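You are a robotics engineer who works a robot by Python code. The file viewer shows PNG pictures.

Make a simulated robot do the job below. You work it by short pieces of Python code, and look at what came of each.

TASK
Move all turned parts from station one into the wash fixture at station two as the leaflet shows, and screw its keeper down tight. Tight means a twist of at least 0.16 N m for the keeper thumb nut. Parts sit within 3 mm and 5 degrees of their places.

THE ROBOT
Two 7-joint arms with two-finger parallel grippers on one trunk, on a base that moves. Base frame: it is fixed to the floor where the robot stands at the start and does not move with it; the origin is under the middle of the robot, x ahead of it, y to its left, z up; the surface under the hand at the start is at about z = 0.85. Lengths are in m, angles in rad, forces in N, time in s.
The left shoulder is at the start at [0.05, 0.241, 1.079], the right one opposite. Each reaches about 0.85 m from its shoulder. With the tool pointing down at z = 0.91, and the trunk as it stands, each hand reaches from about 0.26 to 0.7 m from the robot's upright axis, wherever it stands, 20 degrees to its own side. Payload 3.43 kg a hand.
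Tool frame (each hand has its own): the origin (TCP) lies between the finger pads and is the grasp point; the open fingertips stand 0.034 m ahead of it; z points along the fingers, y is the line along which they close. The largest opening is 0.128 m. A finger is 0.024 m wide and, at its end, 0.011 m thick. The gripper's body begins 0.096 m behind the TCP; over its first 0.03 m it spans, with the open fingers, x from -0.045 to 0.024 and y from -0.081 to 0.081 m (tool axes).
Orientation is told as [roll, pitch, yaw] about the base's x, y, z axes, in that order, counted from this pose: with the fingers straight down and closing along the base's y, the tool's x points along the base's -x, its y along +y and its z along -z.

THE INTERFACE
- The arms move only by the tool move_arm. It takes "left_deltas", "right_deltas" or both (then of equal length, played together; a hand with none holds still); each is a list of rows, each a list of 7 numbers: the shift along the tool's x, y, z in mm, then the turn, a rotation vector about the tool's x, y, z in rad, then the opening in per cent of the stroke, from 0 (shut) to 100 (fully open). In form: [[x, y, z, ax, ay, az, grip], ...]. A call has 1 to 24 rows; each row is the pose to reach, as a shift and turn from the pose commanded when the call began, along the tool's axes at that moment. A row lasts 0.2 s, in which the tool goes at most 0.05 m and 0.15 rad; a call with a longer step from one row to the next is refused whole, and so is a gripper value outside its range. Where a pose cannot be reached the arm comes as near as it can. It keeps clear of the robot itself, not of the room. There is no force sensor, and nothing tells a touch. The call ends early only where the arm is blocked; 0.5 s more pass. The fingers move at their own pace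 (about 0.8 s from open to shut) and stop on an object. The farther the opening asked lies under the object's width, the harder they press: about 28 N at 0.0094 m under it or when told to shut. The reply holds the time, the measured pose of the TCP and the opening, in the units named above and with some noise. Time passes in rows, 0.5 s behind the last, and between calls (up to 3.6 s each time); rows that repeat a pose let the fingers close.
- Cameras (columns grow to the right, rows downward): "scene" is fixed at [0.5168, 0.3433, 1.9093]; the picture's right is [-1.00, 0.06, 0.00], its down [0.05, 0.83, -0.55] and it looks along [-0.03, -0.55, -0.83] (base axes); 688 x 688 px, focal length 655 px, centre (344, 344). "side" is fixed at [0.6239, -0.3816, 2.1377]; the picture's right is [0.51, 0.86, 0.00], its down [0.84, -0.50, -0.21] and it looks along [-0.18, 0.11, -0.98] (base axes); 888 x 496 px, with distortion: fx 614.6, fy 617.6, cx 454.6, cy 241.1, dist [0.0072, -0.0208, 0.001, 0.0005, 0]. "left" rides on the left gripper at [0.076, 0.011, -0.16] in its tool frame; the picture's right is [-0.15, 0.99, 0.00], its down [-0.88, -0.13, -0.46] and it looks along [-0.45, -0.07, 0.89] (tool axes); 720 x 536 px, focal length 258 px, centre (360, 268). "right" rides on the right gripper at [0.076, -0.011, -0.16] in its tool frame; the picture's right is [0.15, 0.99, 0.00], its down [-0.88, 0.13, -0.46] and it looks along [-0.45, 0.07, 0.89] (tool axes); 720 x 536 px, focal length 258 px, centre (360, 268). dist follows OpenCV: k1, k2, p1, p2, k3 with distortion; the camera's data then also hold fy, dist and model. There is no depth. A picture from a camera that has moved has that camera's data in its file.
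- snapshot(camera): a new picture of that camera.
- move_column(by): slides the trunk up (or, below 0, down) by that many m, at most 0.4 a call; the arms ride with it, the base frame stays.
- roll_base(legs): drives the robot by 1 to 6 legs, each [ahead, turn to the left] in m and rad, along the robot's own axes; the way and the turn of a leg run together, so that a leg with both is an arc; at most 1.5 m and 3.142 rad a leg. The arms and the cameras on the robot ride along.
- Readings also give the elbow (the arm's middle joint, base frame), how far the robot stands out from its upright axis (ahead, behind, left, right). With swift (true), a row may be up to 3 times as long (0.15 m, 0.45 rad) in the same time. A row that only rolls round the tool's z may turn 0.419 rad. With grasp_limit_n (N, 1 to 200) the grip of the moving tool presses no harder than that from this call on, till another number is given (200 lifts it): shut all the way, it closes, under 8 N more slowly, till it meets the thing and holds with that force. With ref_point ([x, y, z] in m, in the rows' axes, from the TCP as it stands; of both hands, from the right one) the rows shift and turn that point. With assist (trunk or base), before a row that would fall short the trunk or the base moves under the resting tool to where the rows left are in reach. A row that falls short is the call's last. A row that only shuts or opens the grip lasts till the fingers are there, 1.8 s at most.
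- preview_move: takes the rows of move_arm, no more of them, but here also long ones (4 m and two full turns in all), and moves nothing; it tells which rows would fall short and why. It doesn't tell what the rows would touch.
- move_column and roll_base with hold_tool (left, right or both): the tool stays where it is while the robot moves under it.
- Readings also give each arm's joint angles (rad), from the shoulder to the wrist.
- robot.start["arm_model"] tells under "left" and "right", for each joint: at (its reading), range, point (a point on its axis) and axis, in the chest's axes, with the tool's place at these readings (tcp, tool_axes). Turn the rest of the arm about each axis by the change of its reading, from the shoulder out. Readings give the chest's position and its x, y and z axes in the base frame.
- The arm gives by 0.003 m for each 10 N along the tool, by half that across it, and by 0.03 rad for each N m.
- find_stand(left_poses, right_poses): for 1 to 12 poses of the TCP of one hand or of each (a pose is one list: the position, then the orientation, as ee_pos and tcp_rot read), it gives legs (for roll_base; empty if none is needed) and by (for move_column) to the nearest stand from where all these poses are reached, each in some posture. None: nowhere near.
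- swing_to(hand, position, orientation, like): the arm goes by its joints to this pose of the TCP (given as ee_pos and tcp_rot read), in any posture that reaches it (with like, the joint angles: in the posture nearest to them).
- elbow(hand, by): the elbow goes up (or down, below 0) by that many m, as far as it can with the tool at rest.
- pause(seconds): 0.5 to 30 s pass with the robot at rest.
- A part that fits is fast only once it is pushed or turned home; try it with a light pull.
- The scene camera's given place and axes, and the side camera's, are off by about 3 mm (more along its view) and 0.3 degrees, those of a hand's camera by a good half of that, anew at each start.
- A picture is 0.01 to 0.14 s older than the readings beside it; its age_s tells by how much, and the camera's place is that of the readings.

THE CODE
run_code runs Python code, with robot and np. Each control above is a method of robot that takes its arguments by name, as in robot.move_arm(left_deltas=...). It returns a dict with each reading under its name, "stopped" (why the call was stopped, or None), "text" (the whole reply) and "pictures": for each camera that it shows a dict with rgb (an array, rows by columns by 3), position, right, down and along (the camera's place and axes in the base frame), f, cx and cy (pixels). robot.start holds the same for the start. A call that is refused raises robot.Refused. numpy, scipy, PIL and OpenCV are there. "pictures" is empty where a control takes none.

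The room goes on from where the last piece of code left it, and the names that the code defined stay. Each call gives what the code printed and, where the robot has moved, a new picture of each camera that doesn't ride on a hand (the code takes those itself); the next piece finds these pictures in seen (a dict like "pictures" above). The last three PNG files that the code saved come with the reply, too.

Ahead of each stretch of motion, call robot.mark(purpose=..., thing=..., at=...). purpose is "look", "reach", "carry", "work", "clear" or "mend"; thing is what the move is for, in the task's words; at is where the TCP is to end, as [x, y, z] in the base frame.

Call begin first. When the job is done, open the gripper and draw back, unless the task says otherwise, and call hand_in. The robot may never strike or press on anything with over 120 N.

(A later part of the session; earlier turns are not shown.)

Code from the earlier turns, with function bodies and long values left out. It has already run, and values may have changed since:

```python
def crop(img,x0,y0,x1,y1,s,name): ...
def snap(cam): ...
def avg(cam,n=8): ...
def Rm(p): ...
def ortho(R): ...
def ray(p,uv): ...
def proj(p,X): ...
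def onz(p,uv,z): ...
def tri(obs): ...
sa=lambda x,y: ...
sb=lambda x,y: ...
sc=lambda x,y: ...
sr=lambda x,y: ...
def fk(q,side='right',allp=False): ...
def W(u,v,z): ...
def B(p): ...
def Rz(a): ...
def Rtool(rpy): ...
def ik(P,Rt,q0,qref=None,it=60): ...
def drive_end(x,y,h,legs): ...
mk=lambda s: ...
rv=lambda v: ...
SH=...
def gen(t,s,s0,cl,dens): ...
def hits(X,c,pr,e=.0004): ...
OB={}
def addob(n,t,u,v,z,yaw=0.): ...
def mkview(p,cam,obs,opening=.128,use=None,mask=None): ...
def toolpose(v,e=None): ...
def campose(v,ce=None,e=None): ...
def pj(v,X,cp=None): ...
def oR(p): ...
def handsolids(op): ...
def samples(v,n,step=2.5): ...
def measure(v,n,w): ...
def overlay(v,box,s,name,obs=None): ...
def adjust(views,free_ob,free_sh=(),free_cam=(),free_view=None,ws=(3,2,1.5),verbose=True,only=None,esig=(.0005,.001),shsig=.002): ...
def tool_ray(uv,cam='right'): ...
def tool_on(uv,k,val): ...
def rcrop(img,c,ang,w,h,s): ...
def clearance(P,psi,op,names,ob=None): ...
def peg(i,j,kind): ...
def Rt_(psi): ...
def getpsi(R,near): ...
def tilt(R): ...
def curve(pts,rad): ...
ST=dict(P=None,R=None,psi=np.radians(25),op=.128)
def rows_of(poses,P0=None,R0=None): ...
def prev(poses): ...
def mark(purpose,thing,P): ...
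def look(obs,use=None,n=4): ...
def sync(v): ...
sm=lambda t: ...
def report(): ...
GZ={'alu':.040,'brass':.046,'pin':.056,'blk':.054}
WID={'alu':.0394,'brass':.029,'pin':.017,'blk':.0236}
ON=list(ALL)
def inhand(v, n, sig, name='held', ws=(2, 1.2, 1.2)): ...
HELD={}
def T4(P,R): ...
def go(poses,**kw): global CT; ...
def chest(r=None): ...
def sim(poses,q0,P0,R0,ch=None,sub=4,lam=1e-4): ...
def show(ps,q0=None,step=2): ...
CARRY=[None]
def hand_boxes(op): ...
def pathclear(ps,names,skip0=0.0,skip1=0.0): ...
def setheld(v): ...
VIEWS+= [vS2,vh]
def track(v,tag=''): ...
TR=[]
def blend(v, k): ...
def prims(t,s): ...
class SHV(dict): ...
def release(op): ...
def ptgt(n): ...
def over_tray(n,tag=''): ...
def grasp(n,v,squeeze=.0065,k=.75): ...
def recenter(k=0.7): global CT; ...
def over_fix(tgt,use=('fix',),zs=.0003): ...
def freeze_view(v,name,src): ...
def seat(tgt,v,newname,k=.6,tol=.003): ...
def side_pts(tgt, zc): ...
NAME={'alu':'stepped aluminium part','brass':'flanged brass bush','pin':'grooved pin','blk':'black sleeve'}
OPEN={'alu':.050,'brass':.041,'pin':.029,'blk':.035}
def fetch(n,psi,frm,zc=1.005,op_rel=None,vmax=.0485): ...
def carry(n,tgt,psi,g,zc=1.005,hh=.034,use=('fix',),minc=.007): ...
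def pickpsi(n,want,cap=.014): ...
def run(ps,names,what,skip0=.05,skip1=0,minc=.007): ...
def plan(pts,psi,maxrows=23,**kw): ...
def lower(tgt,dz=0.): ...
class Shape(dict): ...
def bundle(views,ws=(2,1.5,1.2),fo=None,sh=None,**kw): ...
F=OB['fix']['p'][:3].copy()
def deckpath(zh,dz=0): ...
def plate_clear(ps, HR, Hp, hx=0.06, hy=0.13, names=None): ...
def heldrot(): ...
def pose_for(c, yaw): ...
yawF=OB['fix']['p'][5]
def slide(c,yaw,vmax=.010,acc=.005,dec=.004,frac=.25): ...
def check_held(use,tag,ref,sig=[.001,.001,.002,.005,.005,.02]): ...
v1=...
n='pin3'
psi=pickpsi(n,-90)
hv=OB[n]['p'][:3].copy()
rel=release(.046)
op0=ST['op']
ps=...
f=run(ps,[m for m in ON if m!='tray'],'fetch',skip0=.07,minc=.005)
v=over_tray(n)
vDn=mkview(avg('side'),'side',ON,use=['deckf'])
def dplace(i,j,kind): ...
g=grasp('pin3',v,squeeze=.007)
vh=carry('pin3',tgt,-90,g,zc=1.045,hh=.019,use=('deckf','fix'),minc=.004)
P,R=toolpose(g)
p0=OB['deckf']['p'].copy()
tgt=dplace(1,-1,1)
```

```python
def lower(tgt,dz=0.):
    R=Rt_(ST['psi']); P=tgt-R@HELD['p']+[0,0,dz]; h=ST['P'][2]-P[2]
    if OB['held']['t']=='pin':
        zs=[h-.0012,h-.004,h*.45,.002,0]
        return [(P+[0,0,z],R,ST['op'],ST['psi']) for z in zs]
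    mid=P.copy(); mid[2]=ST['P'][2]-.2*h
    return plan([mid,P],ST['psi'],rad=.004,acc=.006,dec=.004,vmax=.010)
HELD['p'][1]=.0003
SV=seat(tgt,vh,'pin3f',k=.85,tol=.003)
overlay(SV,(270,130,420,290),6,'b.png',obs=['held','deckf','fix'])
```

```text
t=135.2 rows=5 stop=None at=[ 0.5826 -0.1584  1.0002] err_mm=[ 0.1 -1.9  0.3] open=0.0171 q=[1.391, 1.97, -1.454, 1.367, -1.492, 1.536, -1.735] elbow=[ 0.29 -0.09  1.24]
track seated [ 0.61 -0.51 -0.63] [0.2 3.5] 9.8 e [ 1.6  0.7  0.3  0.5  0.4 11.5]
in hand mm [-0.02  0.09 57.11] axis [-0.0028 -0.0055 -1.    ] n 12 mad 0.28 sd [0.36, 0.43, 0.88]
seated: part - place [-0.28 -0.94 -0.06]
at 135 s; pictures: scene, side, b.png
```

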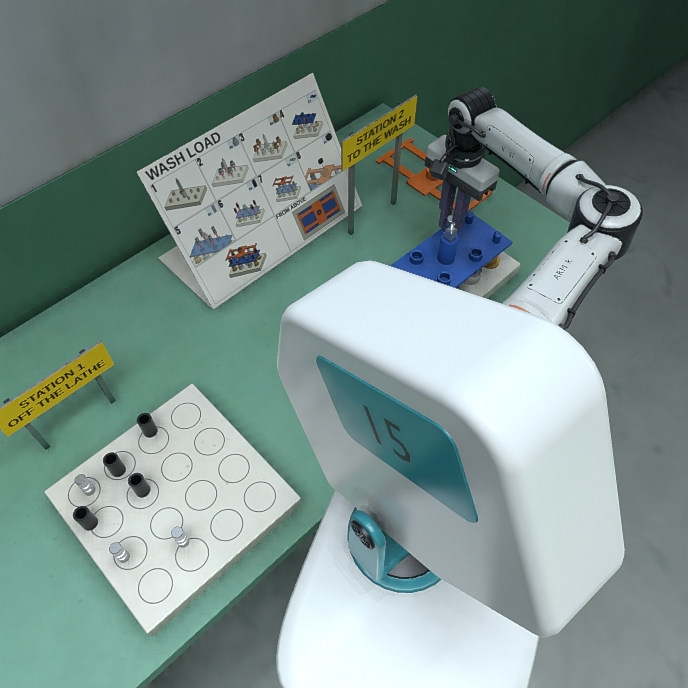

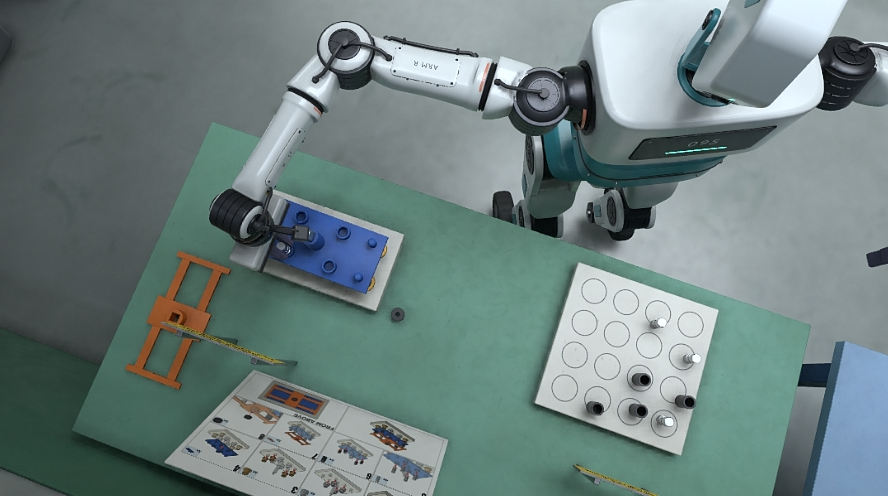

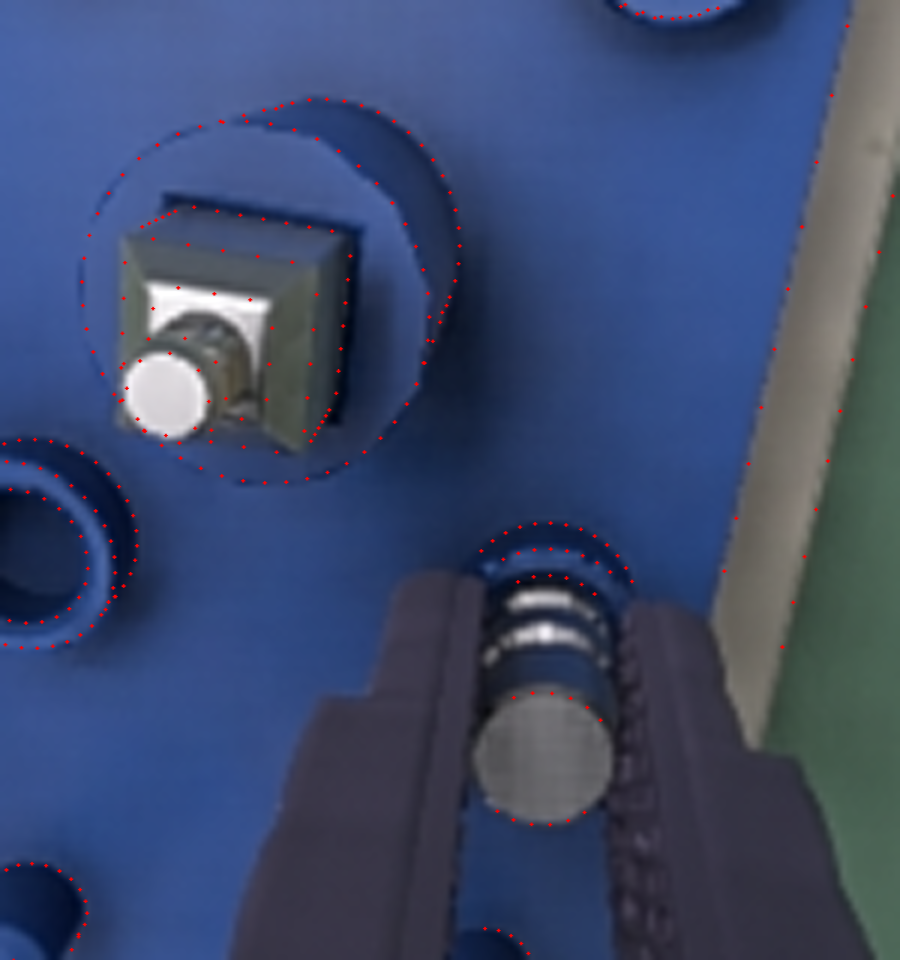

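```python
UP={'pin3f':(1,-1,1)}
def upd():
    for n,a in UP.items(): OB[n]['p'][:3]=dplace(*a)
def fitdeck(v):
    v['e'][:]=0; p0=OB['deckf']['p'].copy()
    adjust([v],{'deckf':[.001,.001,.0005,.004,.004,.02]},(),(),True,ws=(5,3,2,1.5,1.2),esig=(.0008,.001),verbose=False); upd()
    print('deck rel',np.round((OB['deckf']['p']-OB['fix']['p'])*1000,1),'e',np.round(v['e']*1000,1))
fitdeck(SV)
def over_deck(a):
    v=look(ON+['held'],use=['deckf','fix']); setheld(v); fitdeck(v); track(v,'hover deck')
    p0=HELD['p'].copy(); setheld(v); inhand(v,'held',[.001,.001,.0003,0,0,0])
    if OB['held']['t']=='pin': HELD['p']=np.array([(p0[0]+HELD['p'][0])/2,.0003,p0[2]]); setheld(v)
    tgt=dplace(*a); print('part - place',np.round((OB['held']['p'][:3]-tgt)*1000,2)); return v
def carry2(n,a,psi,g,zc=1.045,hh=.019,minc=.004):
    t=OB[n]['t']
    if t=='pin':
        P,R=toolpose(g); x=(R.T@(OB[n]['p'][:3]-P))[0]; print('unmoved x',round(x*1000,2)); HELD['p'][0]=(HELD['p'][0]+x)/2; HELD['p'][1]=.0003
    tgt=dplace(*a); blend(g,.3); P=ST['P']; pts,rad=side_pts(tgt,zc)
    hov=tgt-Rt_(np.radians(psi))@HELD['p']+[0,0,hh]; pts[-1][:2]=hov[:2]; pts[-1][2]=max(pts[-1][2],hov[2]+.018)
    ps=plan([[P[0],P[1],1.03]]+pts+[hov],np.radians(psi),rad=[(.03,.08)]+rad,s0=.06,s1=.06 if tgt[1]<OB['fix']['p'][1] else .05,dec=.009)
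    f=run(ps,[m for m in ON if m!='tray'],'carry',minc=minc)
    mark('carry',NAME[t],tgt+[0,0,GZ[t]]); f(); return over_deck(a)
def seat2(a,v,newname,k=.8,tol=.003):
    blend(v,k); r=go(lower(dplace(*a)))
    s=look(ON+['held'],use=['deckf','fix']); setheld(s); fitdeck(s); track(s,'seated')
    setheld(s); inhand(s,'held',[.0007,.0007,.002,0,0,0]); tgt=dplace(*a); d=OB['held']['p'][:3]-tgt; print('seated: part - place',np.round(d*1000,2))
    assert r['stopped'] is None and abs(d[2])<tol and np.linalg.norm(d[:2])<.002,'not seated'
    OB[newname]=dict(t=OB['held']['t'],p=np.r_[tgt,0,0,0]); ON.append(newname); UP[newname]=a; CARRY[0]=None
    return s
def fetch(n,psi,frm,zc=1.05,op_rel=None,minc=.006):
    t=OB[n]['t']; hv=OB[n]['p'][:3].copy(); hv[2]=.982; blend(SV,.3); P=ST['P']
    pts,rad=side_pts(frm,zc); pts=pts[::-1]; rad=[r[::-1] if hasattr(r,'__len__') else r for r in rad[::-1]]
    pts[0]=[P[0],P[1],zc+.002]; rad[0]=(.016,rad[0][1])
    op_rel=op_rel or OPEN[t]
    rel=release(op_rel); op0=ST['op']; ST['op']=op_rel
    mv=plan(pts+[[hv[0],hv[1],1.02],hv],np.radians(psi),op=OPEN[t],op_s=.15,rad=rad+[(.08,.03)],s0=.07,s1=.02); ST['op']=op0
    f=run(rel+mv,[m for m in ON if m!='tray'],'fetch',skip0=.04,minc=minc)
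    mark('reach',NAME[t],ptgt(n)); f(); return over_tray(n)
v=fetch('pin2',pickpsi('pin2',-70),dplace(1,-1,1)); 
g=grasp('pin2',v,squeeze=.007)
a=(-1,-1,1); vh=carry2('pin2',a,-135,g)
overlay(vh,(210,60,510,320),4,'b.png',obs=['held','deckf','fix']+list(UP))
```

```text
deck rel [ -0.   -0.4  56.9   0.5  -0.9 -20.9] e [ 1.2  0.2  0.3 -0.1 -0.8 -0.1]
pin2 psi -70 clear 0.0513
fetch rows 22 {} clear (np.float64(0.0154), 'pin3f', array([ 0.591, -0.152,  1.042])) every row is in reach
t=140.4 rows=22 stop=None at=[0.4739 0.5811 0.9824] err_mm=[-0.4 -0.6  0.4] open=0.0293 q=[1.473, 0.257, -1.482, 1.745, -1.655, 1.653, -0.002] elbow=[0.56 0.29 1.2 ]
w 1.5 n 751 mad 0.134
w 1.2 n 747 mad 0.126
pin2 shift [-0.11  0.32]
track hover pin2 [ 0.66 -0.07  0.1 ] [-3.4 -2.8] -0.1 e [ 0.6  0.7  0.1  0.5 -0.6 -0.1]
clear (np.float64(0.0511), 'pin1', array([0.474, 0.582, 0.936]))
t=142.3 rows=5 stop=None at=[0.4753 0.5806 0.9353] err_mm=[ 1.  -1.3 -0.8] open=0.0172 q=[1.396, 0.265, -1.545, 1.735, -1.738, 1.574, -0.017] elbow=[0.56 0.29 1.17]
track grasp pin2 [ 0.99 -0.82 -1.08] [1.6 1.2] 0.0 e [ 0.8  0.3 -0.2 -1.  -0.   2.3]
in hand mm [ 0.9   0.08 54.85] axis [ 0.005  -0.0016 -1.    ] n 21 mad 0.34 sd [0.3, 0.2]
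unmoved x 0.48
carry rows 22 {} clear (np.float64(0.0054), 'deckf', array([ 0.509, -0.155,  1.017])) every row is in reach
t=147.2 rows=22 stop=None at=[ 0.5097 -0.1573  1.016 ] err_mm=[ 0.3 -2.  -0.5] open=0.0172 q=[1.52, 2.199, -1.478, 1.599, -1.539, 1.625, -0.953] elbow=[ 0.22 -0.09  1.24]
deck rel [  0.   -0.5  56.8   0.1  -0.7 -19.2] e [-0.6 -0.5 -0.1  0.  -0.6 -0.1]
track hover deck [ 0.05 -1.28 -0.83] [0.7 1.5] 5.7 e [-0.6 -0.5 -0.1  0.  -0.6 -0.1]
in hand mm [ 1.02  0.27 54.86] axis [ 0.005  -0.0016 -1.    ] n 20 mad 0.34 sd [0.24, 0.26, 0.29]
part - place [-0.35 -0.73 18.95]
at 147 s; pictures: scene, side, b.png
```

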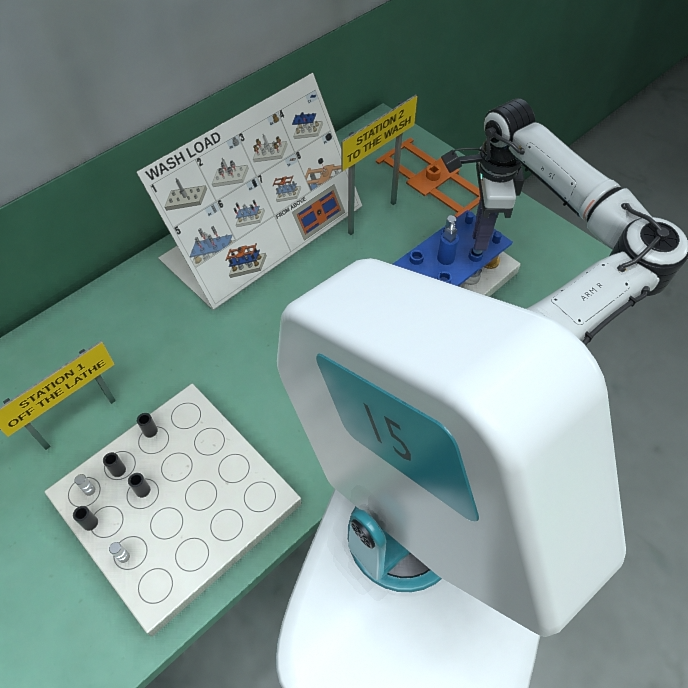

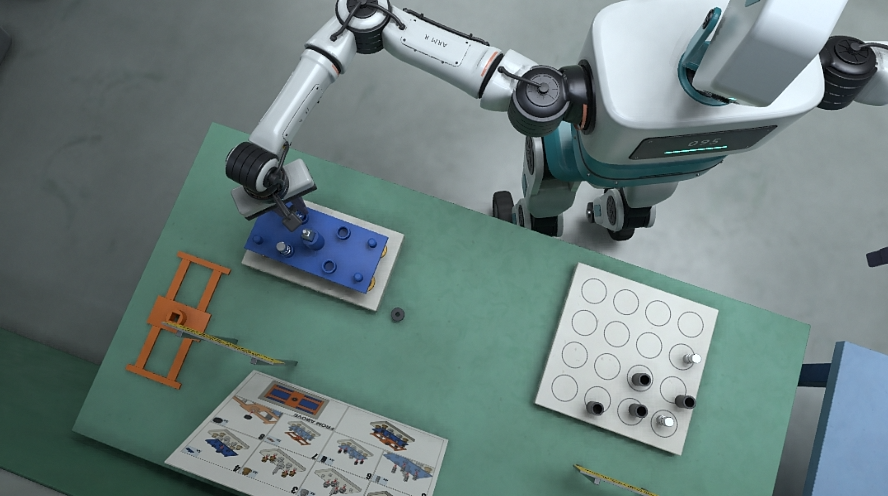

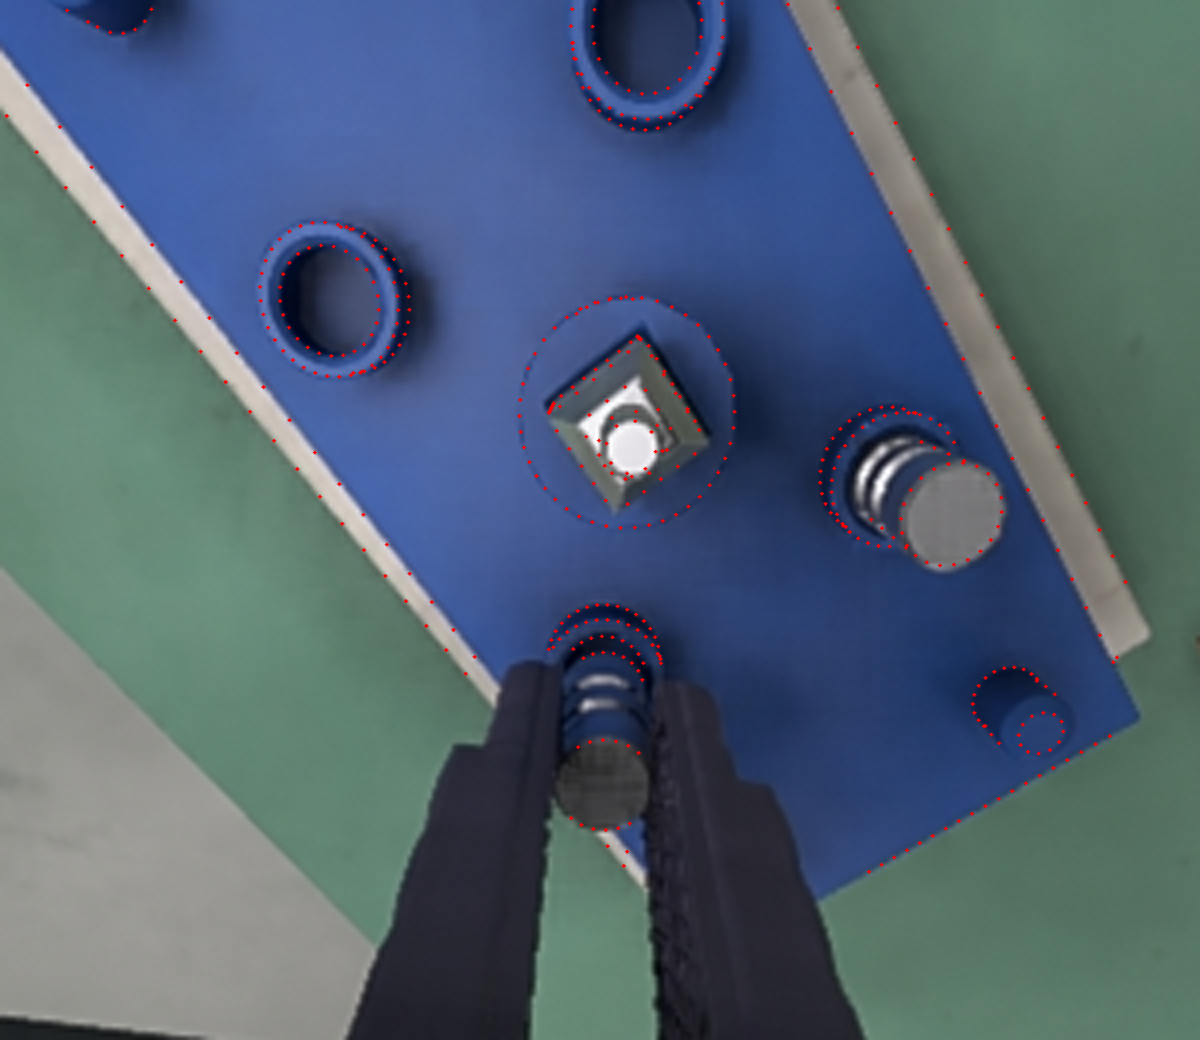

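```python
def nominal(i,j,kind):
    s=SH['deck']; p=Rz(OB['fix']['p'][5])@np.array([i*s['a'],j*s['b1' if kind==1 else 'b2'],0])+OB['deckf']['p'][:3]; p[2]=dplace(i,j,kind)[2]; return p
def seat2(a,v,newname,k=.8,tol=.003,play=.0006):
    blend(v,k); t0=dplace(*a); ps=lower(t0); d=nominal(*a)-t0; L=np.linalg.norm(d)
    if L>.0006:
        d=d*(L+play)/L; print('ease by',np.round(d*1000,2))
        ps=[(p[0]+d*w,)+p[1:] for p,w in zip(ps,[0]*(len(ps)-2)+[.6,1])]
    r=go(ps)
    s=look(ON+['held'],use=['deckf','fix']); setheld(s); fitdeck(s); track(s,'seated')
    setheld(s); inhand(s,'held',[.0007,.0007,.002,0,0,0]); tgt=dplace(*a); d=OB['held']['p'][:3]-tgt; print('seated: part - place',np.round(d*1000,2))
    assert r['stopped'] is None and abs(d[2])<tol and np.linalg.norm(d[:2])<.002,'not seated'
    OB[newname]=dict(t=OB['held']['t'],p=np.r_[tgt,0,0,0]); ON.append(newname); UP[newname]=a; CARRY[0]=None
    return s
SV=seat2(a,vh,'pin2f')
v=fetch('pin1',pickpsi('pin1',-100),dplace(*a)); 
g=grasp('pin1',v,squeeze=.007)
a=(-1,1,1); vh=carry2('pin1',a,-195,g)
overlay(vh,(210,60,510,320),4,'b.png',obs=['held','deckf','fix']+list(UP))
```

```text
ease by [ 1.32 -1.08  0.  ]
t=148.3 rows=5 stop=None at=[ 0.5112 -0.1574  0.9982] err_mm=[ 0.4 -0.8  0.7] open=0.0172 q=[1.524, 2.196, -1.536, 1.593, -1.543, 1.571, -0.955] elbow=[ 0.22 -0.09  1.24]
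deck rel [-0.1 -0.5 56.8  0.9 -0.8 -4.9] e [ 0.1  0.4  0.2 -0.1 -0.8  0.4]
track seated [-0.   -0.86  0.08] [0.8 2.1] 5.2 e [ 0.1  0.4  0.2 -0.1 -0.8  0.4]
in hand mm [ 0.84  0.   54.91] axis [ 0.005  -0.0016 -1.    ] n 13 mad 0.51 sd [0.43, 0.52, 1.17]
seated: part - place [ 0.52 -0.13  0.7 ]
pin1 psi -100 clear 0.0367
fetch rows 24 {} clear (np.float64(0.0125), 'pin2f', array([ 0.503, -0.154,  1.039])) every row is in reach
t=154.0 rows=24 stop=None at=[0.522  0.6623 0.9828] err_mm=[ 3.1 -0.   0.8] open=0.0288 q=[1.48, 0.017, -1.461, 1.26, -1.691, 1.648, 0.274] elbow=[0.53 0.36 1.2 ]
w 1.5 n 521 mad 0.121
w 1.2 n 512 mad 0.115
pin1 shift [ 0.12 -0.11]
track hover pin1 [1.08 0.27 1.06] [-0.2  0.6] 1.8 e [ 0.8 -0.1  0.  -0.3 -0.9 -0.4]
clear (np.float64(0.0366), 'blk3', array([0.519, 0.662, 0.936]))
t=155.9 rows=5 stop=None at=[0.5201 0.66   0.9378] err_mm=[ 1.1 -2.2  1.7] open=0.0173 q=[1.408, 0.023, -1.513, 1.262, -1.742, 1.574, 0.274] elbow=[0.53 0.36 1.17]
track grasp pin1 [ 0.78 -0.95  1.39] [0.2 0.3] 1.7 e [ 0.5  0.8 -0.6  0.2 -0.1  0.3]
in hand mm [ 1.56  0.22 56.59] axis [ 0.0004  0.     -1.    ] n 22 mad 0.23 sd [0.25, 0.16]
unmoved x 1.11
carry rows 21 {} clear (np.float64(0.0071), 'deckf', array([ 0.51 , -0.065,  1.018])) every row is in reach
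t=160.4 rows=21 stop=None at=[ 0.5105 -0.0655  1.0178] err_mm=[ 0.  -0.3 -0.5] open=0.0172 q=[1.466, 2.227, -1.447, 1.923, -1.494, 1.587, 0.398] elbow=[ 0.21 -0.09  1.25]
deck rel [-0.2 -0.4 56.9  2.3 -0.8 -1.5] e [ 1.  -0.2 -0.8  0.2  0.1  0.4]
track hover deck [-0.43  0.08 -0.03] [ 0.9 -0.9] 0.8 e [ 1.  -0.2 -0.8  0.2  0.1  0.4]
in hand mm [ 1.3   0.37 56.59] axis [ 0.0004  0.     -1.    ] n 20 mad 0.15 sd [0.21, 0.28, 0.29]
part - place [-0.79  0.47 18.47]
at 160 s; pictures: scene, side, b.png
```

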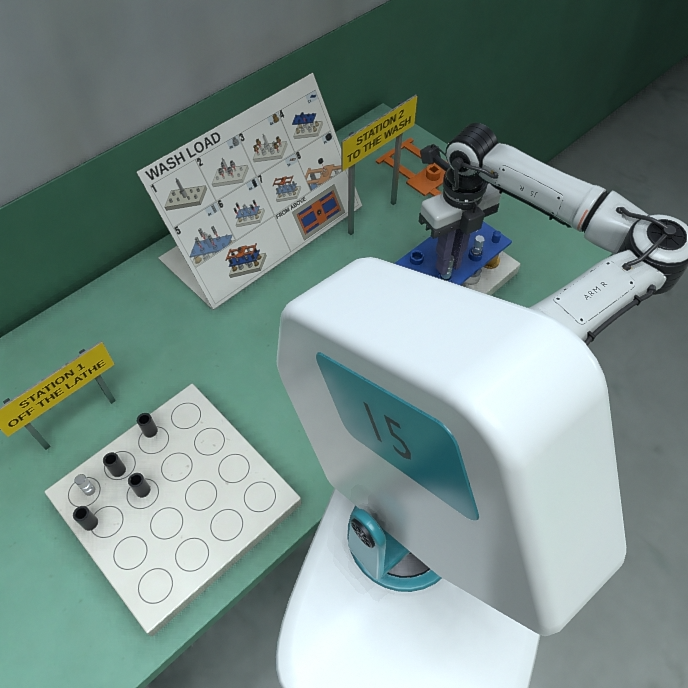

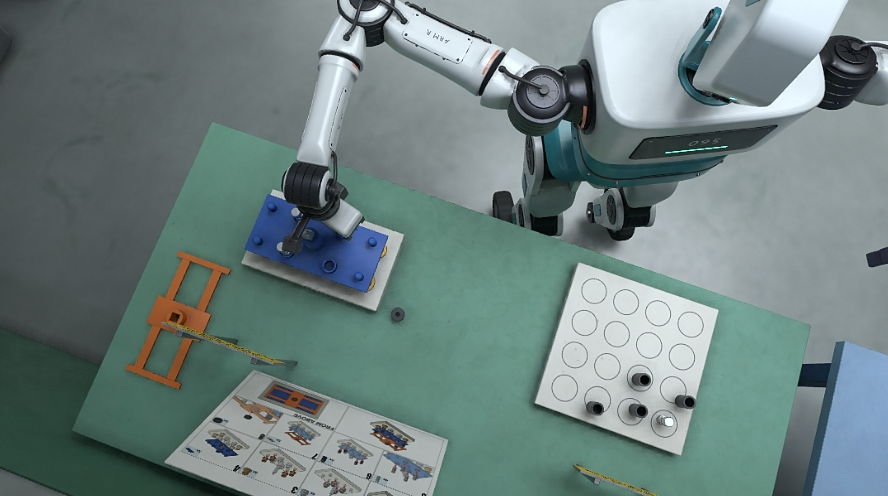

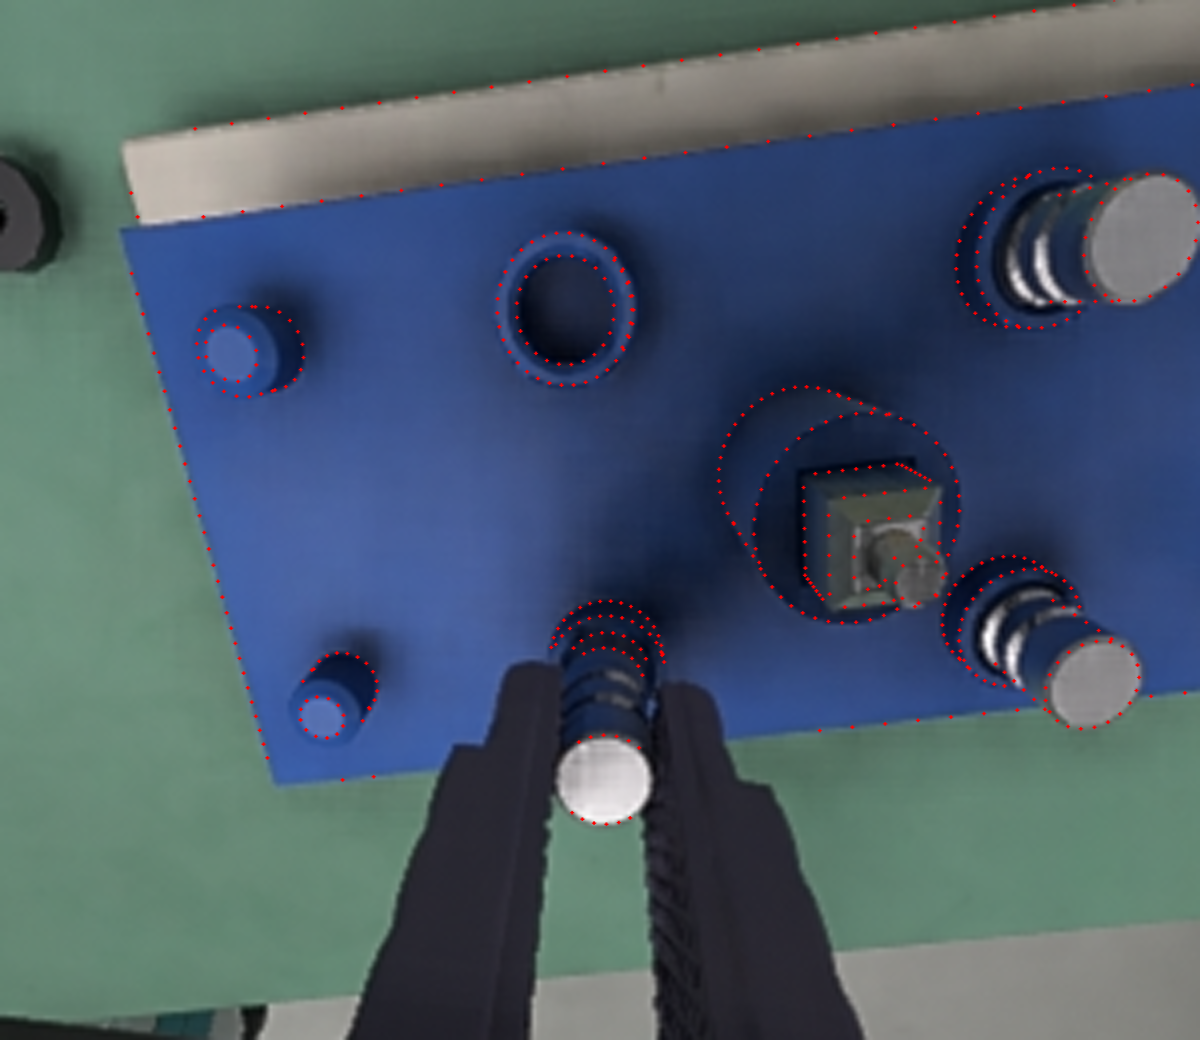

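```python
SV=seat2(a,vh,'pin1f')
v=fetch('pin0',pickpsi('pin0',-105),dplace(*a)); 
g=grasp('pin0',v,squeeze=.007)
a=(1,1,1); vh=carry2('pin0',a,-170,g)
overlay(vh,(210,60,510,320),4,'b.png',obs=['held','deckf','fix']+list(UP))
```

```text
t=161.7 rows=5 stop=None at=[ 0.5107 -0.0667  1.0005] err_mm=[ 0.5 -1.5  1.1] open=0.0172 q=[1.461, 2.225, -1.504, 1.922, -1.515, 1.527, 0.396] elbow=[ 0.21 -0.09  1.25]
deck rel [-0.1 -0.2 57.   3.2  0.1 -1.2] e [-0.1  0.6 -0.2 -0.5 -0.6 -0. ]
track seated [-0.4  -0.57  0.35] [ 2.7 -1.5] 0.8 e [-0.1  0.6 -0.2 -0.5 -0.6 -0. ]
in hand mm [ 1.07  0.2  56.83] axis [ 0.0004  0.     -1.    ] n 12 mad 0.24 sd [0.53, 0.35, 1.17]
seated: part - place [-0.28 -0.58 -0.  ]
pin0 psi -85 clear 0.0139
fetch rows 21 {} clear (np.float64(0.0149), 'pin1f', array([ 0.512, -0.055,  1.042])) every row is in reach
t=166.8 rows=21 stop=None at=[0.6501 0.6403 0.9825] err_mm=[ 1.  -2.3  0.5] open=0.0291 q=[1.503, 0.003, -1.431, 0.799, -1.719, 1.625, -0.433] elbow=[0.53 0.37 1.21]
w 1.5 n 636 mad 0.098
w 1.2 n 618 mad 0.092
pin0 shift [0.15 0.32]
track hover pin0 [ 0.75 -0.23  0.83] [-0.4 -0. ] 0.5 e [-0.8 -0.  -0.8 -0.9  0.5 -2. ]
clear (np.float64(0.0137), 'blk3', array([0.649, 0.643, 0.936]))
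t=169.2 rows=5 stop=None at=[0.6497 0.6419 0.9373] err_mm=[ 0.5 -1.1  1.2] open=0.0169 q=[1.431, 0.0, -1.463, 0.787, -1.745, 1.55, -0.44] elbow=[0.53 0.37 1.18]
track grasp pin0 [ 0.36 -1.28  0.74] [-1.2  2.2] -0.6 e [ 0.7 -0.8 -0.4 -0.7  0.8  0.3]
in hand mm [ 1.17  0.41 56.11] axis [-0.0007 -0.0023 -1.    ] n 20 mad 0.33 sd [0.32, 0.17]
unmoved x 1.11
carry rows 21 {} clear (np.float64(0.0066), 'deckf', array([ 0.582, -0.066,  1.018])) every row is in reach
t=173.7 rows=21 stop=None at=[ 0.5831 -0.069   1.0186] err_mm=[ 0.8 -3.   0.6] open=0.017 q=[1.388, 1.995, -1.391, 1.691, -1.494, 1.574, -0.038] elbow=[ 0.28 -0.09  1.25]
deck rel [-2.4 -0.3 56.7 -1.   0.4 -1.8] e [-2.4  0.4  1.   0.3  0.6  0.4]
track hover deck [-2.04 -0.57 -0.03] [-0.1  0.6] 4.3 e [-2.4  0.4  1.   0.3  0.6  0.4]
in hand mm [ 1.09  0.19 56.11] axis [-0.0007 -0.0023 -1.    ] n 20 mad 0.18 sd [0.2, 0.31, 0.29]
part - place [ 0.17 -0.18 18.92]
at 174 s; pictures: scene, side, b.png
```

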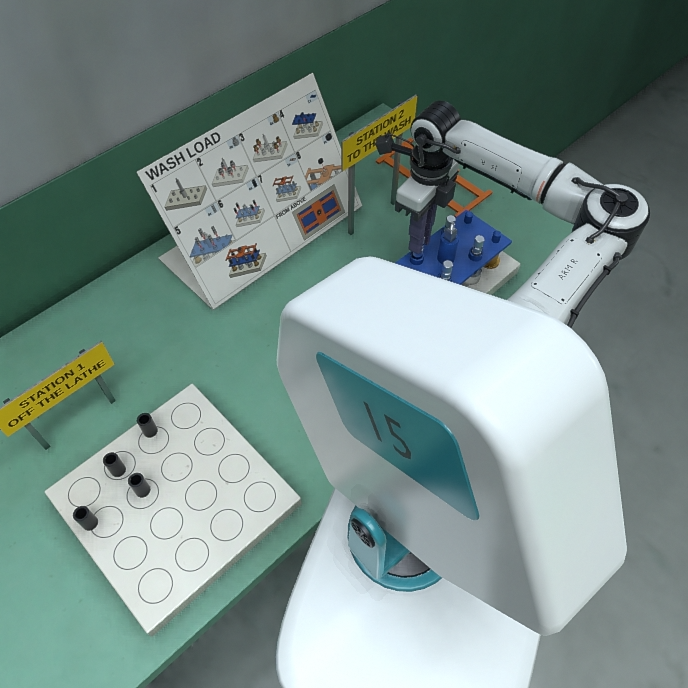

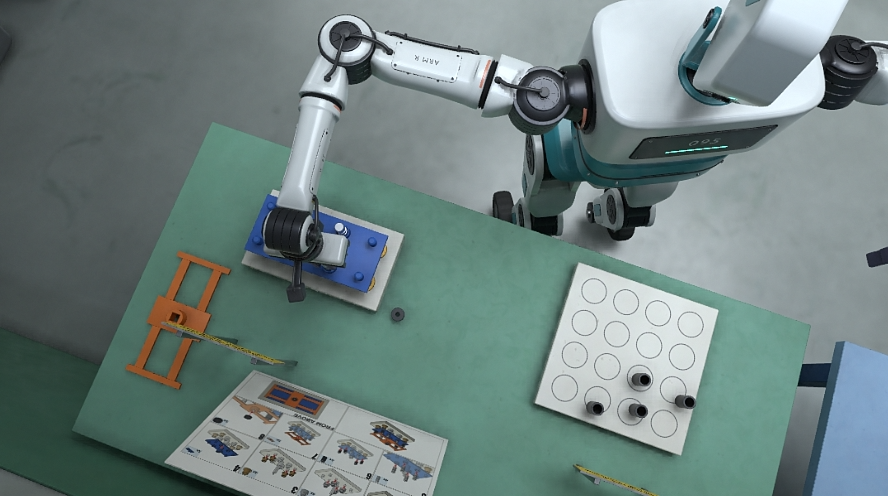

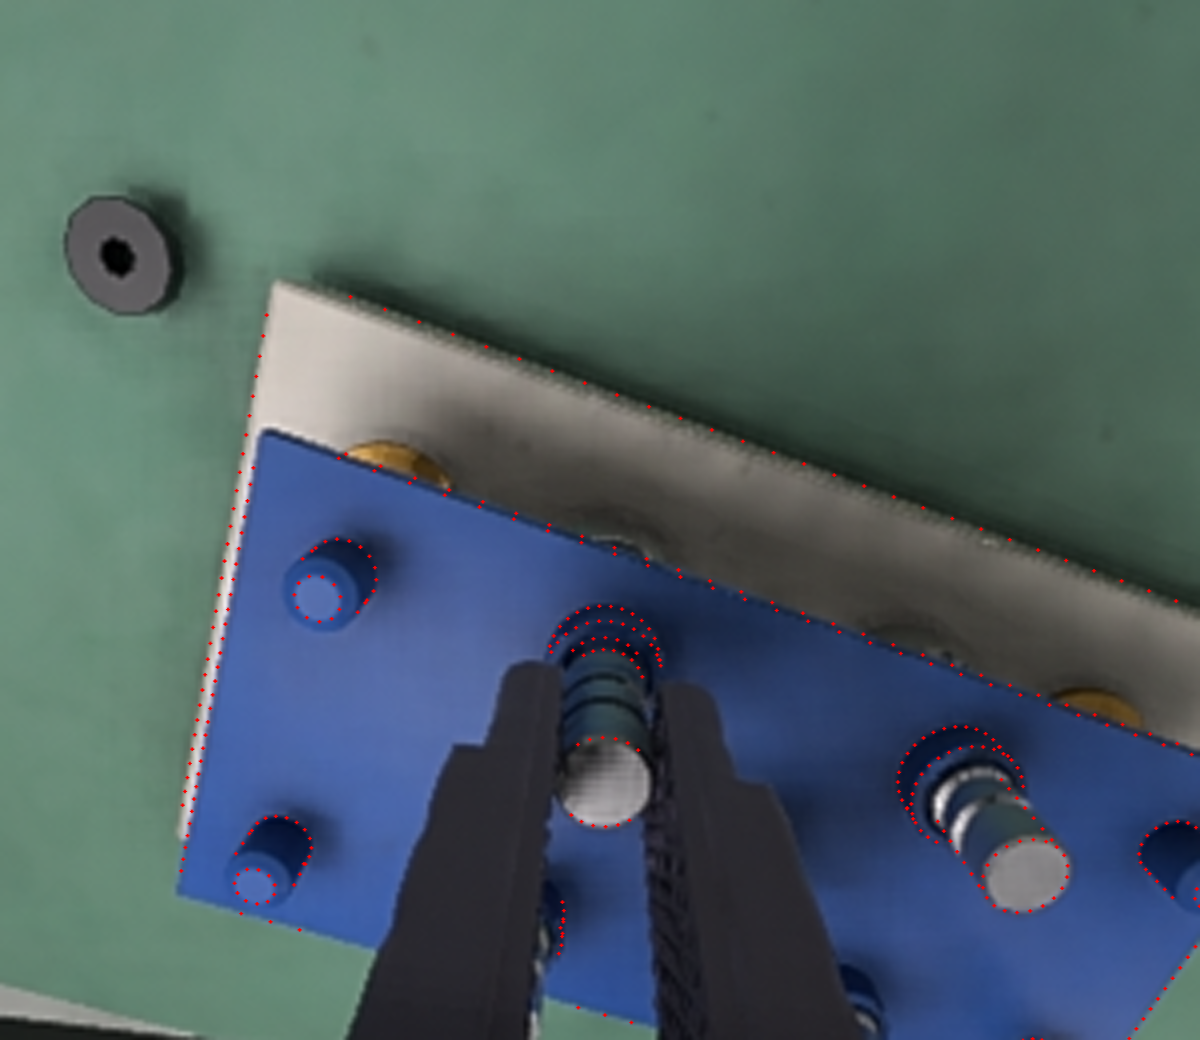

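```python
def fitdeck(v):
    v['e'][:]=0; v['use']=['deckf']; OB['deckf']['p'][:3]=F+[-.0001,-.0003,.0569]; OB['deckf']['p'][3:5]=0
    adjust([v],{'deckf':[.0003,.0003,.0002,.003,.003,.02]},(),(),True,ws=(5,3,2,1.5,1.2),esig=(.0008,.001),verbose=False); upd()
    print('deck rel',np.round((OB['deckf']['p']-OB['fix']['p'])*1000,1),'e',np.round(v['e']*1000,1))
fitdeck(vh); TR.pop(); track(vh,'hover'); setheld(vh); print((OB['held']['p'][:3]-dplace(*a))*1000)
SV=seat2(a,vh,'pin0f')
GZ['blk']=.050; WID['blk']=.024; OPEN['blk']=.036
v=fetch('blk0',pickpsi('blk0',-90),dplace(*a),op_rel=.029)
g=grasp('blk0',v,squeeze=.007)
a=(1,-1,2); vh=carry2('blk0',a,-125,g,hh=.030)
overlay(vh,(210,60,510,320),4,'b.png',obs=['held','deckf','fix']+list(UP))
```

```text
deck rel [-0.1 -0.3 56.8 -1.6  0.5 -2.1] e [-0.1  0.3  1.2  0.1  0.  -0. ]
track hover [ 0.28 -0.66  0.11] [-0.3 -0. ] 3.8 e [-0.1  0.3  1.2  0.1  0.  -0. ]
[ 0.1784 -0.1975 18.9679]
t=174.9 rows=5 stop=None at=[ 0.5838 -0.0676  0.9996] err_mm=[ 1.4 -1.5  0.9] open=0.017 q=[1.374, 1.991, -1.44, 1.693, -1.497, 1.511, -0.037] elbow=[ 0.29 -0.09  1.25]
deck rel [-0.1 -0.4 56.9 -2.7  0.5 -2.1] e [-0.1  0.8  0.3  0.4 -0.  -0.1]
track seated [ 0.92 -0.51  0.79] [-0.1 -0.1] 3.3 e [-0.1  0.8  0.3  0.4 -0.  -0.1]
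in hand mm [ 1.11  0.   56.37] axis [-0.0007 -0.0023 -1.    ] n 13 mad 0.45 sd [0.53, 0.39, 1.16]
seated: part - place [0.64 0.39 0.44]
blk0 psi -90 clear 0.0552
fetch rows 18 {} clear (np.float64(0.0137), 'pin0f', array([ 0.583, -0.057,  1.04 ])) every row is in reach
t=179.3 rows=18 stop=None at=[0.6717 0.5061 0.9818] err_mm=[ 1.1 -2.7 -0.2] open=0.0362 q=[1.421, 0.466, -1.36, 1.325, -1.737, 1.679, -0.3] elbow=[0.57 0.23 1.19]
w 1.5 n 865 mad 0.102
w 1.2 n 838 mad 0.093
blk0 shift [0.02 0.21]
track hover blk0 [ 0.45 -1.1   0.23] [-4.4  1.7] 4.0 e [-0.5 -0.2 -0.1 -0.4  0.5 -0.4]
clear (np.float64(0.0551), 'blk1', array([0.671, 0.509, 0.93 ]))
t=181.2 rows=5 stop=None at=[0.6715 0.5088 0.9313] err_mm=[ 0.9 -0.2  1.2] open=0.0244 q=[1.34, 0.464, -1.396, 1.316, -1.792, 1.581, -0.304] elbow=[0.56 0.23 1.17]
track grasp blk0 [ 0.19 -0.99  0.63] [-0.9 -3. ] 2.9 e [ 0.3 -1.1 -0.2  0.3  0.4 -1.1]
in hand mm [-0.11  0.04 50.46] axis [ 0.0024  0.0043 -1.    ] n 51 mad 0.18 sd [0.15, 0.09]
carry rows 22 {} clear (np.float64(0.0129), 'deckf', array([ 0.583, -0.218,  1.023])) every row is in reach
t=186.1 rows=22 stop=None at=[ 0.5844 -0.2199  1.0223] err_mm=[ 1.9 -1.8 -1.1] open=0.0244 q=[1.388, 1.89, -1.382, 1.051, -1.527, 1.613, -1.358] elbow=[ 0.31 -0.09  1.25]
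deck rel [-0.1 -0.2 56.8  0.5 -1.  -2.3] e [ 0.1 -0.6  1.   0.   0.1  0. ]
track hover deck [ 1.17 -0.44 -0.4 ] [2.9 0.4] 2.9 e [ 0.1 -0.6  1.   0.   0.1  0. ]
in hand mm [ 0.02 -0.02 50.43] axis [ 0.0024  0.0043 -1.    ] n 45 mad 0.2 sd [0.16, 0.17, 0.29]
part - place [ 0.58  0.05 29.66]
at 186 s; pictures: scene, side, b.png
```

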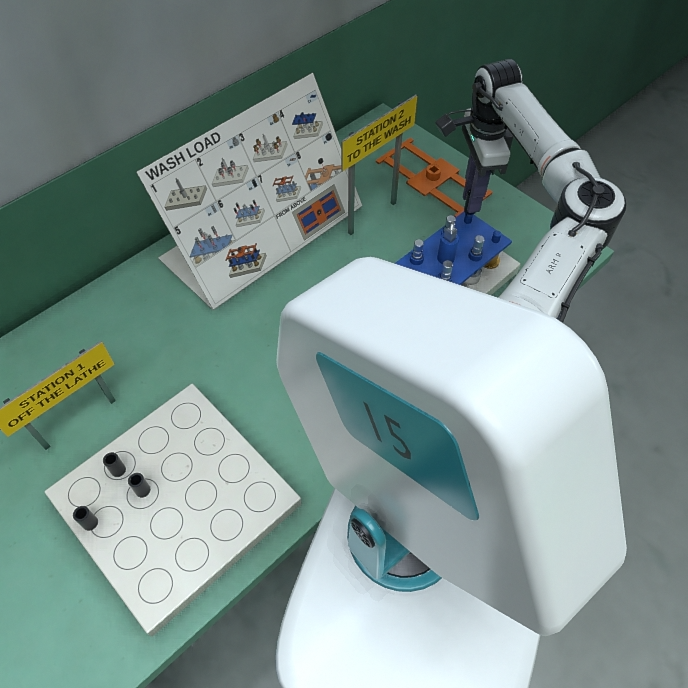

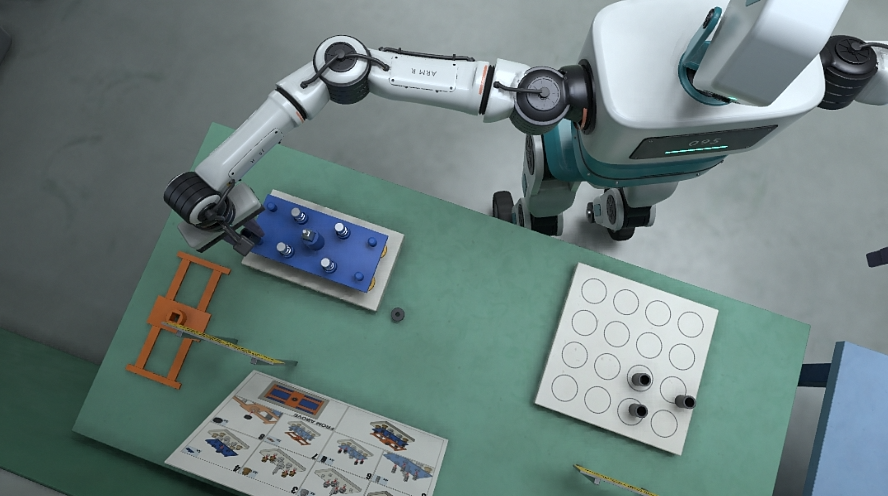

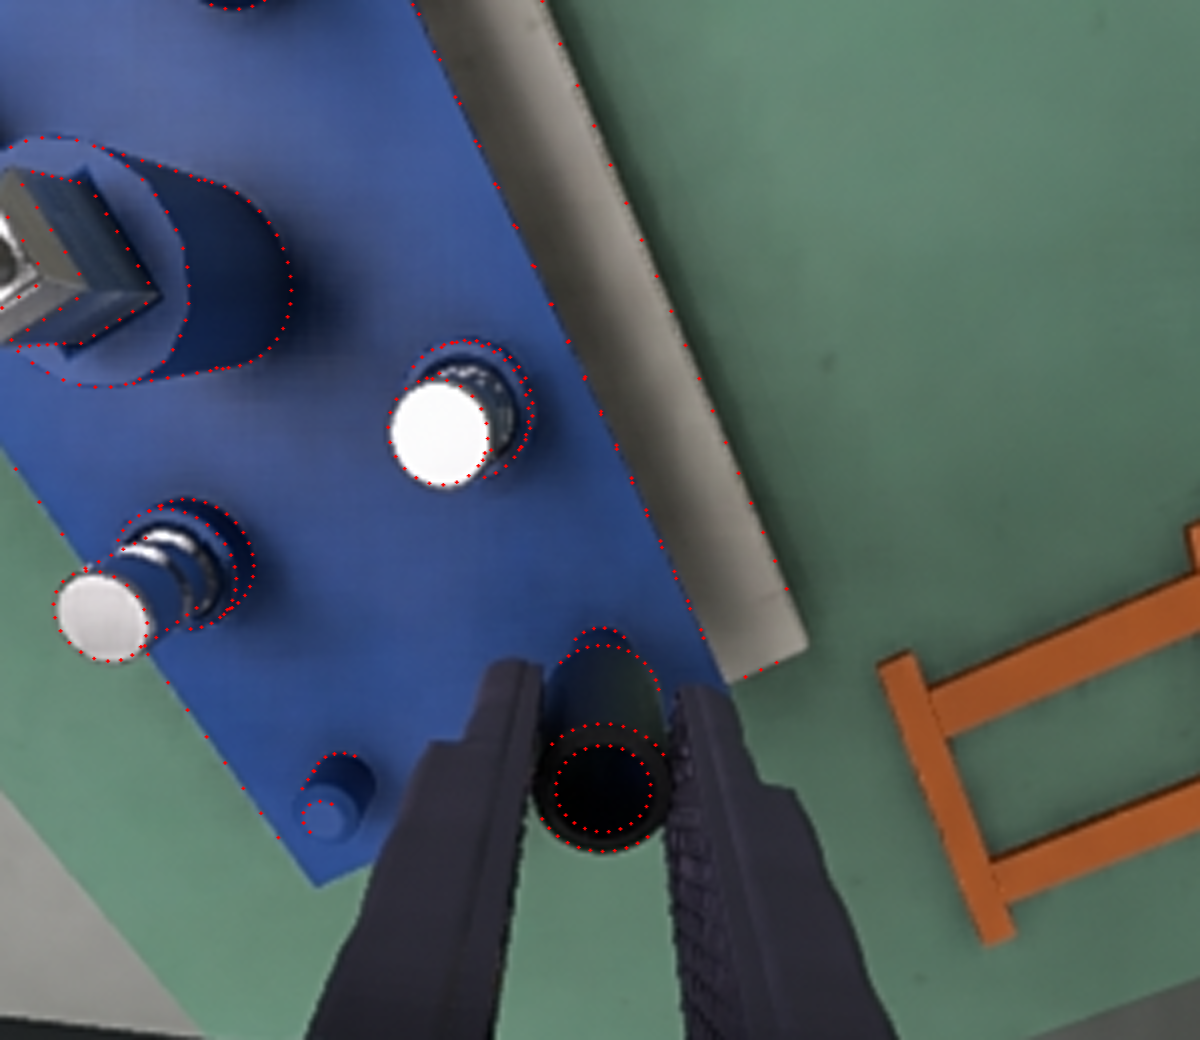

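```python
SV=seat2(a,vh,'blk0f',k=.7)
v=fetch('blk2',pickpsi('blk2',-70),dplace(*a))
g=grasp('blk2',v,squeeze=.007)
a=(-1,-1,2); vh=carry2('blk2',a,-140,g,hh=.030)
overlay(vh,(160,40,510,320),3,'b.png',obs=['held','deckf','fix']+list(UP))
```

```text
t=187.3 rows=5 stop=None at=[ 0.5817 -0.2192  0.9925] err_mm=[-0.7 -1.1 -0.6] open=0.0244 q=[1.388, 1.895, -1.492, 1.065, -1.471, 1.517, -1.356] elbow=[ 0.31 -0.09  1.24]
deck rel [-0.1 -0.2 56.9  0.3 -0.6 -5.6] e [ 0.3 -0.4  0.8  0.1  0.1 -0. ]
track seated [ 0.08 -0.18  0.51] [ 3.6 -0.6] 3.7 e [ 0.3 -0.4  0.8  0.1  0.1 -0. ]
in hand mm [-0.04 -0.05 50.4 ] axis [ 0.0024  0.0043 -1.    ] n 48 mad 0.18 sd [0.2, 0.31, 0.79]
seated: part - place [-0.37  0.24  0.8 ]
blk2 psi -40 clear 0.0147
fetch rows 23 {} clear (np.float64(0.0154), 'blk0f', array([ 0.588, -0.215,  1.037])) every row is in reach
t=192.6 rows=23 stop=None at=[0.591  0.5786 0.9815] err_mm=[ 1.7 -0.9 -0.5] open=0.0364 q=[1.424, 0.29, -1.381, 1.403, -1.735, 1.696, -0.915] elbow=[0.56 0.29 1.19]
w 1.5 n 799 mad 0.081
w 1.2 n 792 mad 0.078
blk2 shift [ 0.03 -0.02]
track hover blk2 [ 0.68 -0.06  0.55] [-3.4  1.1] 0.0 e [ 0.1 -0.1  0.6 -1.3  0.   0.1]
clear (np.float64(0.0146), 'blk1', array([0.589, 0.579, 0.93 ]))
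t=194.6 rows=5 stop=None at=[0.5901 0.5784 0.9301] err_mm=[ 0.7 -1.1 -0. ] open=0.0244 q=[1.346, 0.295, -1.429, 1.4, -1.799, 1.604, -0.92] elbow=[0.56 0.28 1.16]
track grasp blk2 [ 0.65 -0.68  0.78] [-0.6 -2.9] -0.0 e [ 1.4 -0.7 -0.3 -1.  -0.1  0. ]
in hand mm [ 0.52  0.01 50.37] axis [-0.0016  0.0039 -1.    ] n 59 mad 0.24 sd [0.12, 0.12]
carry rows 23 {} clear (np.float64(0.0128), 'deckf', array([ 0.51 , -0.218,  1.023])) every row is in reach
t=199.6 rows=23 stop=None at=[ 0.5104 -0.2213  1.0242] err_mm=[ 0.8 -3.5  1.2] open=0.0244 q=[1.426, 2.131, -1.433, 1.309, -1.504, 1.606, -1.084] elbow=[ 0.24 -0.09  1.25]
deck rel [-0.2 -0.4 56.9  0.6 -0.6 -7.2] e [ 0.8  0.5 -0.1  0.  -0.  -0.1]
track hover deck [ 0.51 -2.17  1.4 ] [-5.7  1.7] 5.4 e [ 0.8  0.5 -0.1  0.  -0.  -0.1]
in hand mm [ 0.63  0.06 50.32] axis [-0.0016  0.0039 -1.    ] n 48 mad 0.25 sd [0.16, 0.18, 0.29]
part - place [ 0.63 -2.15 31.11]
at 200 s; pictures: scene, side, b.png
```

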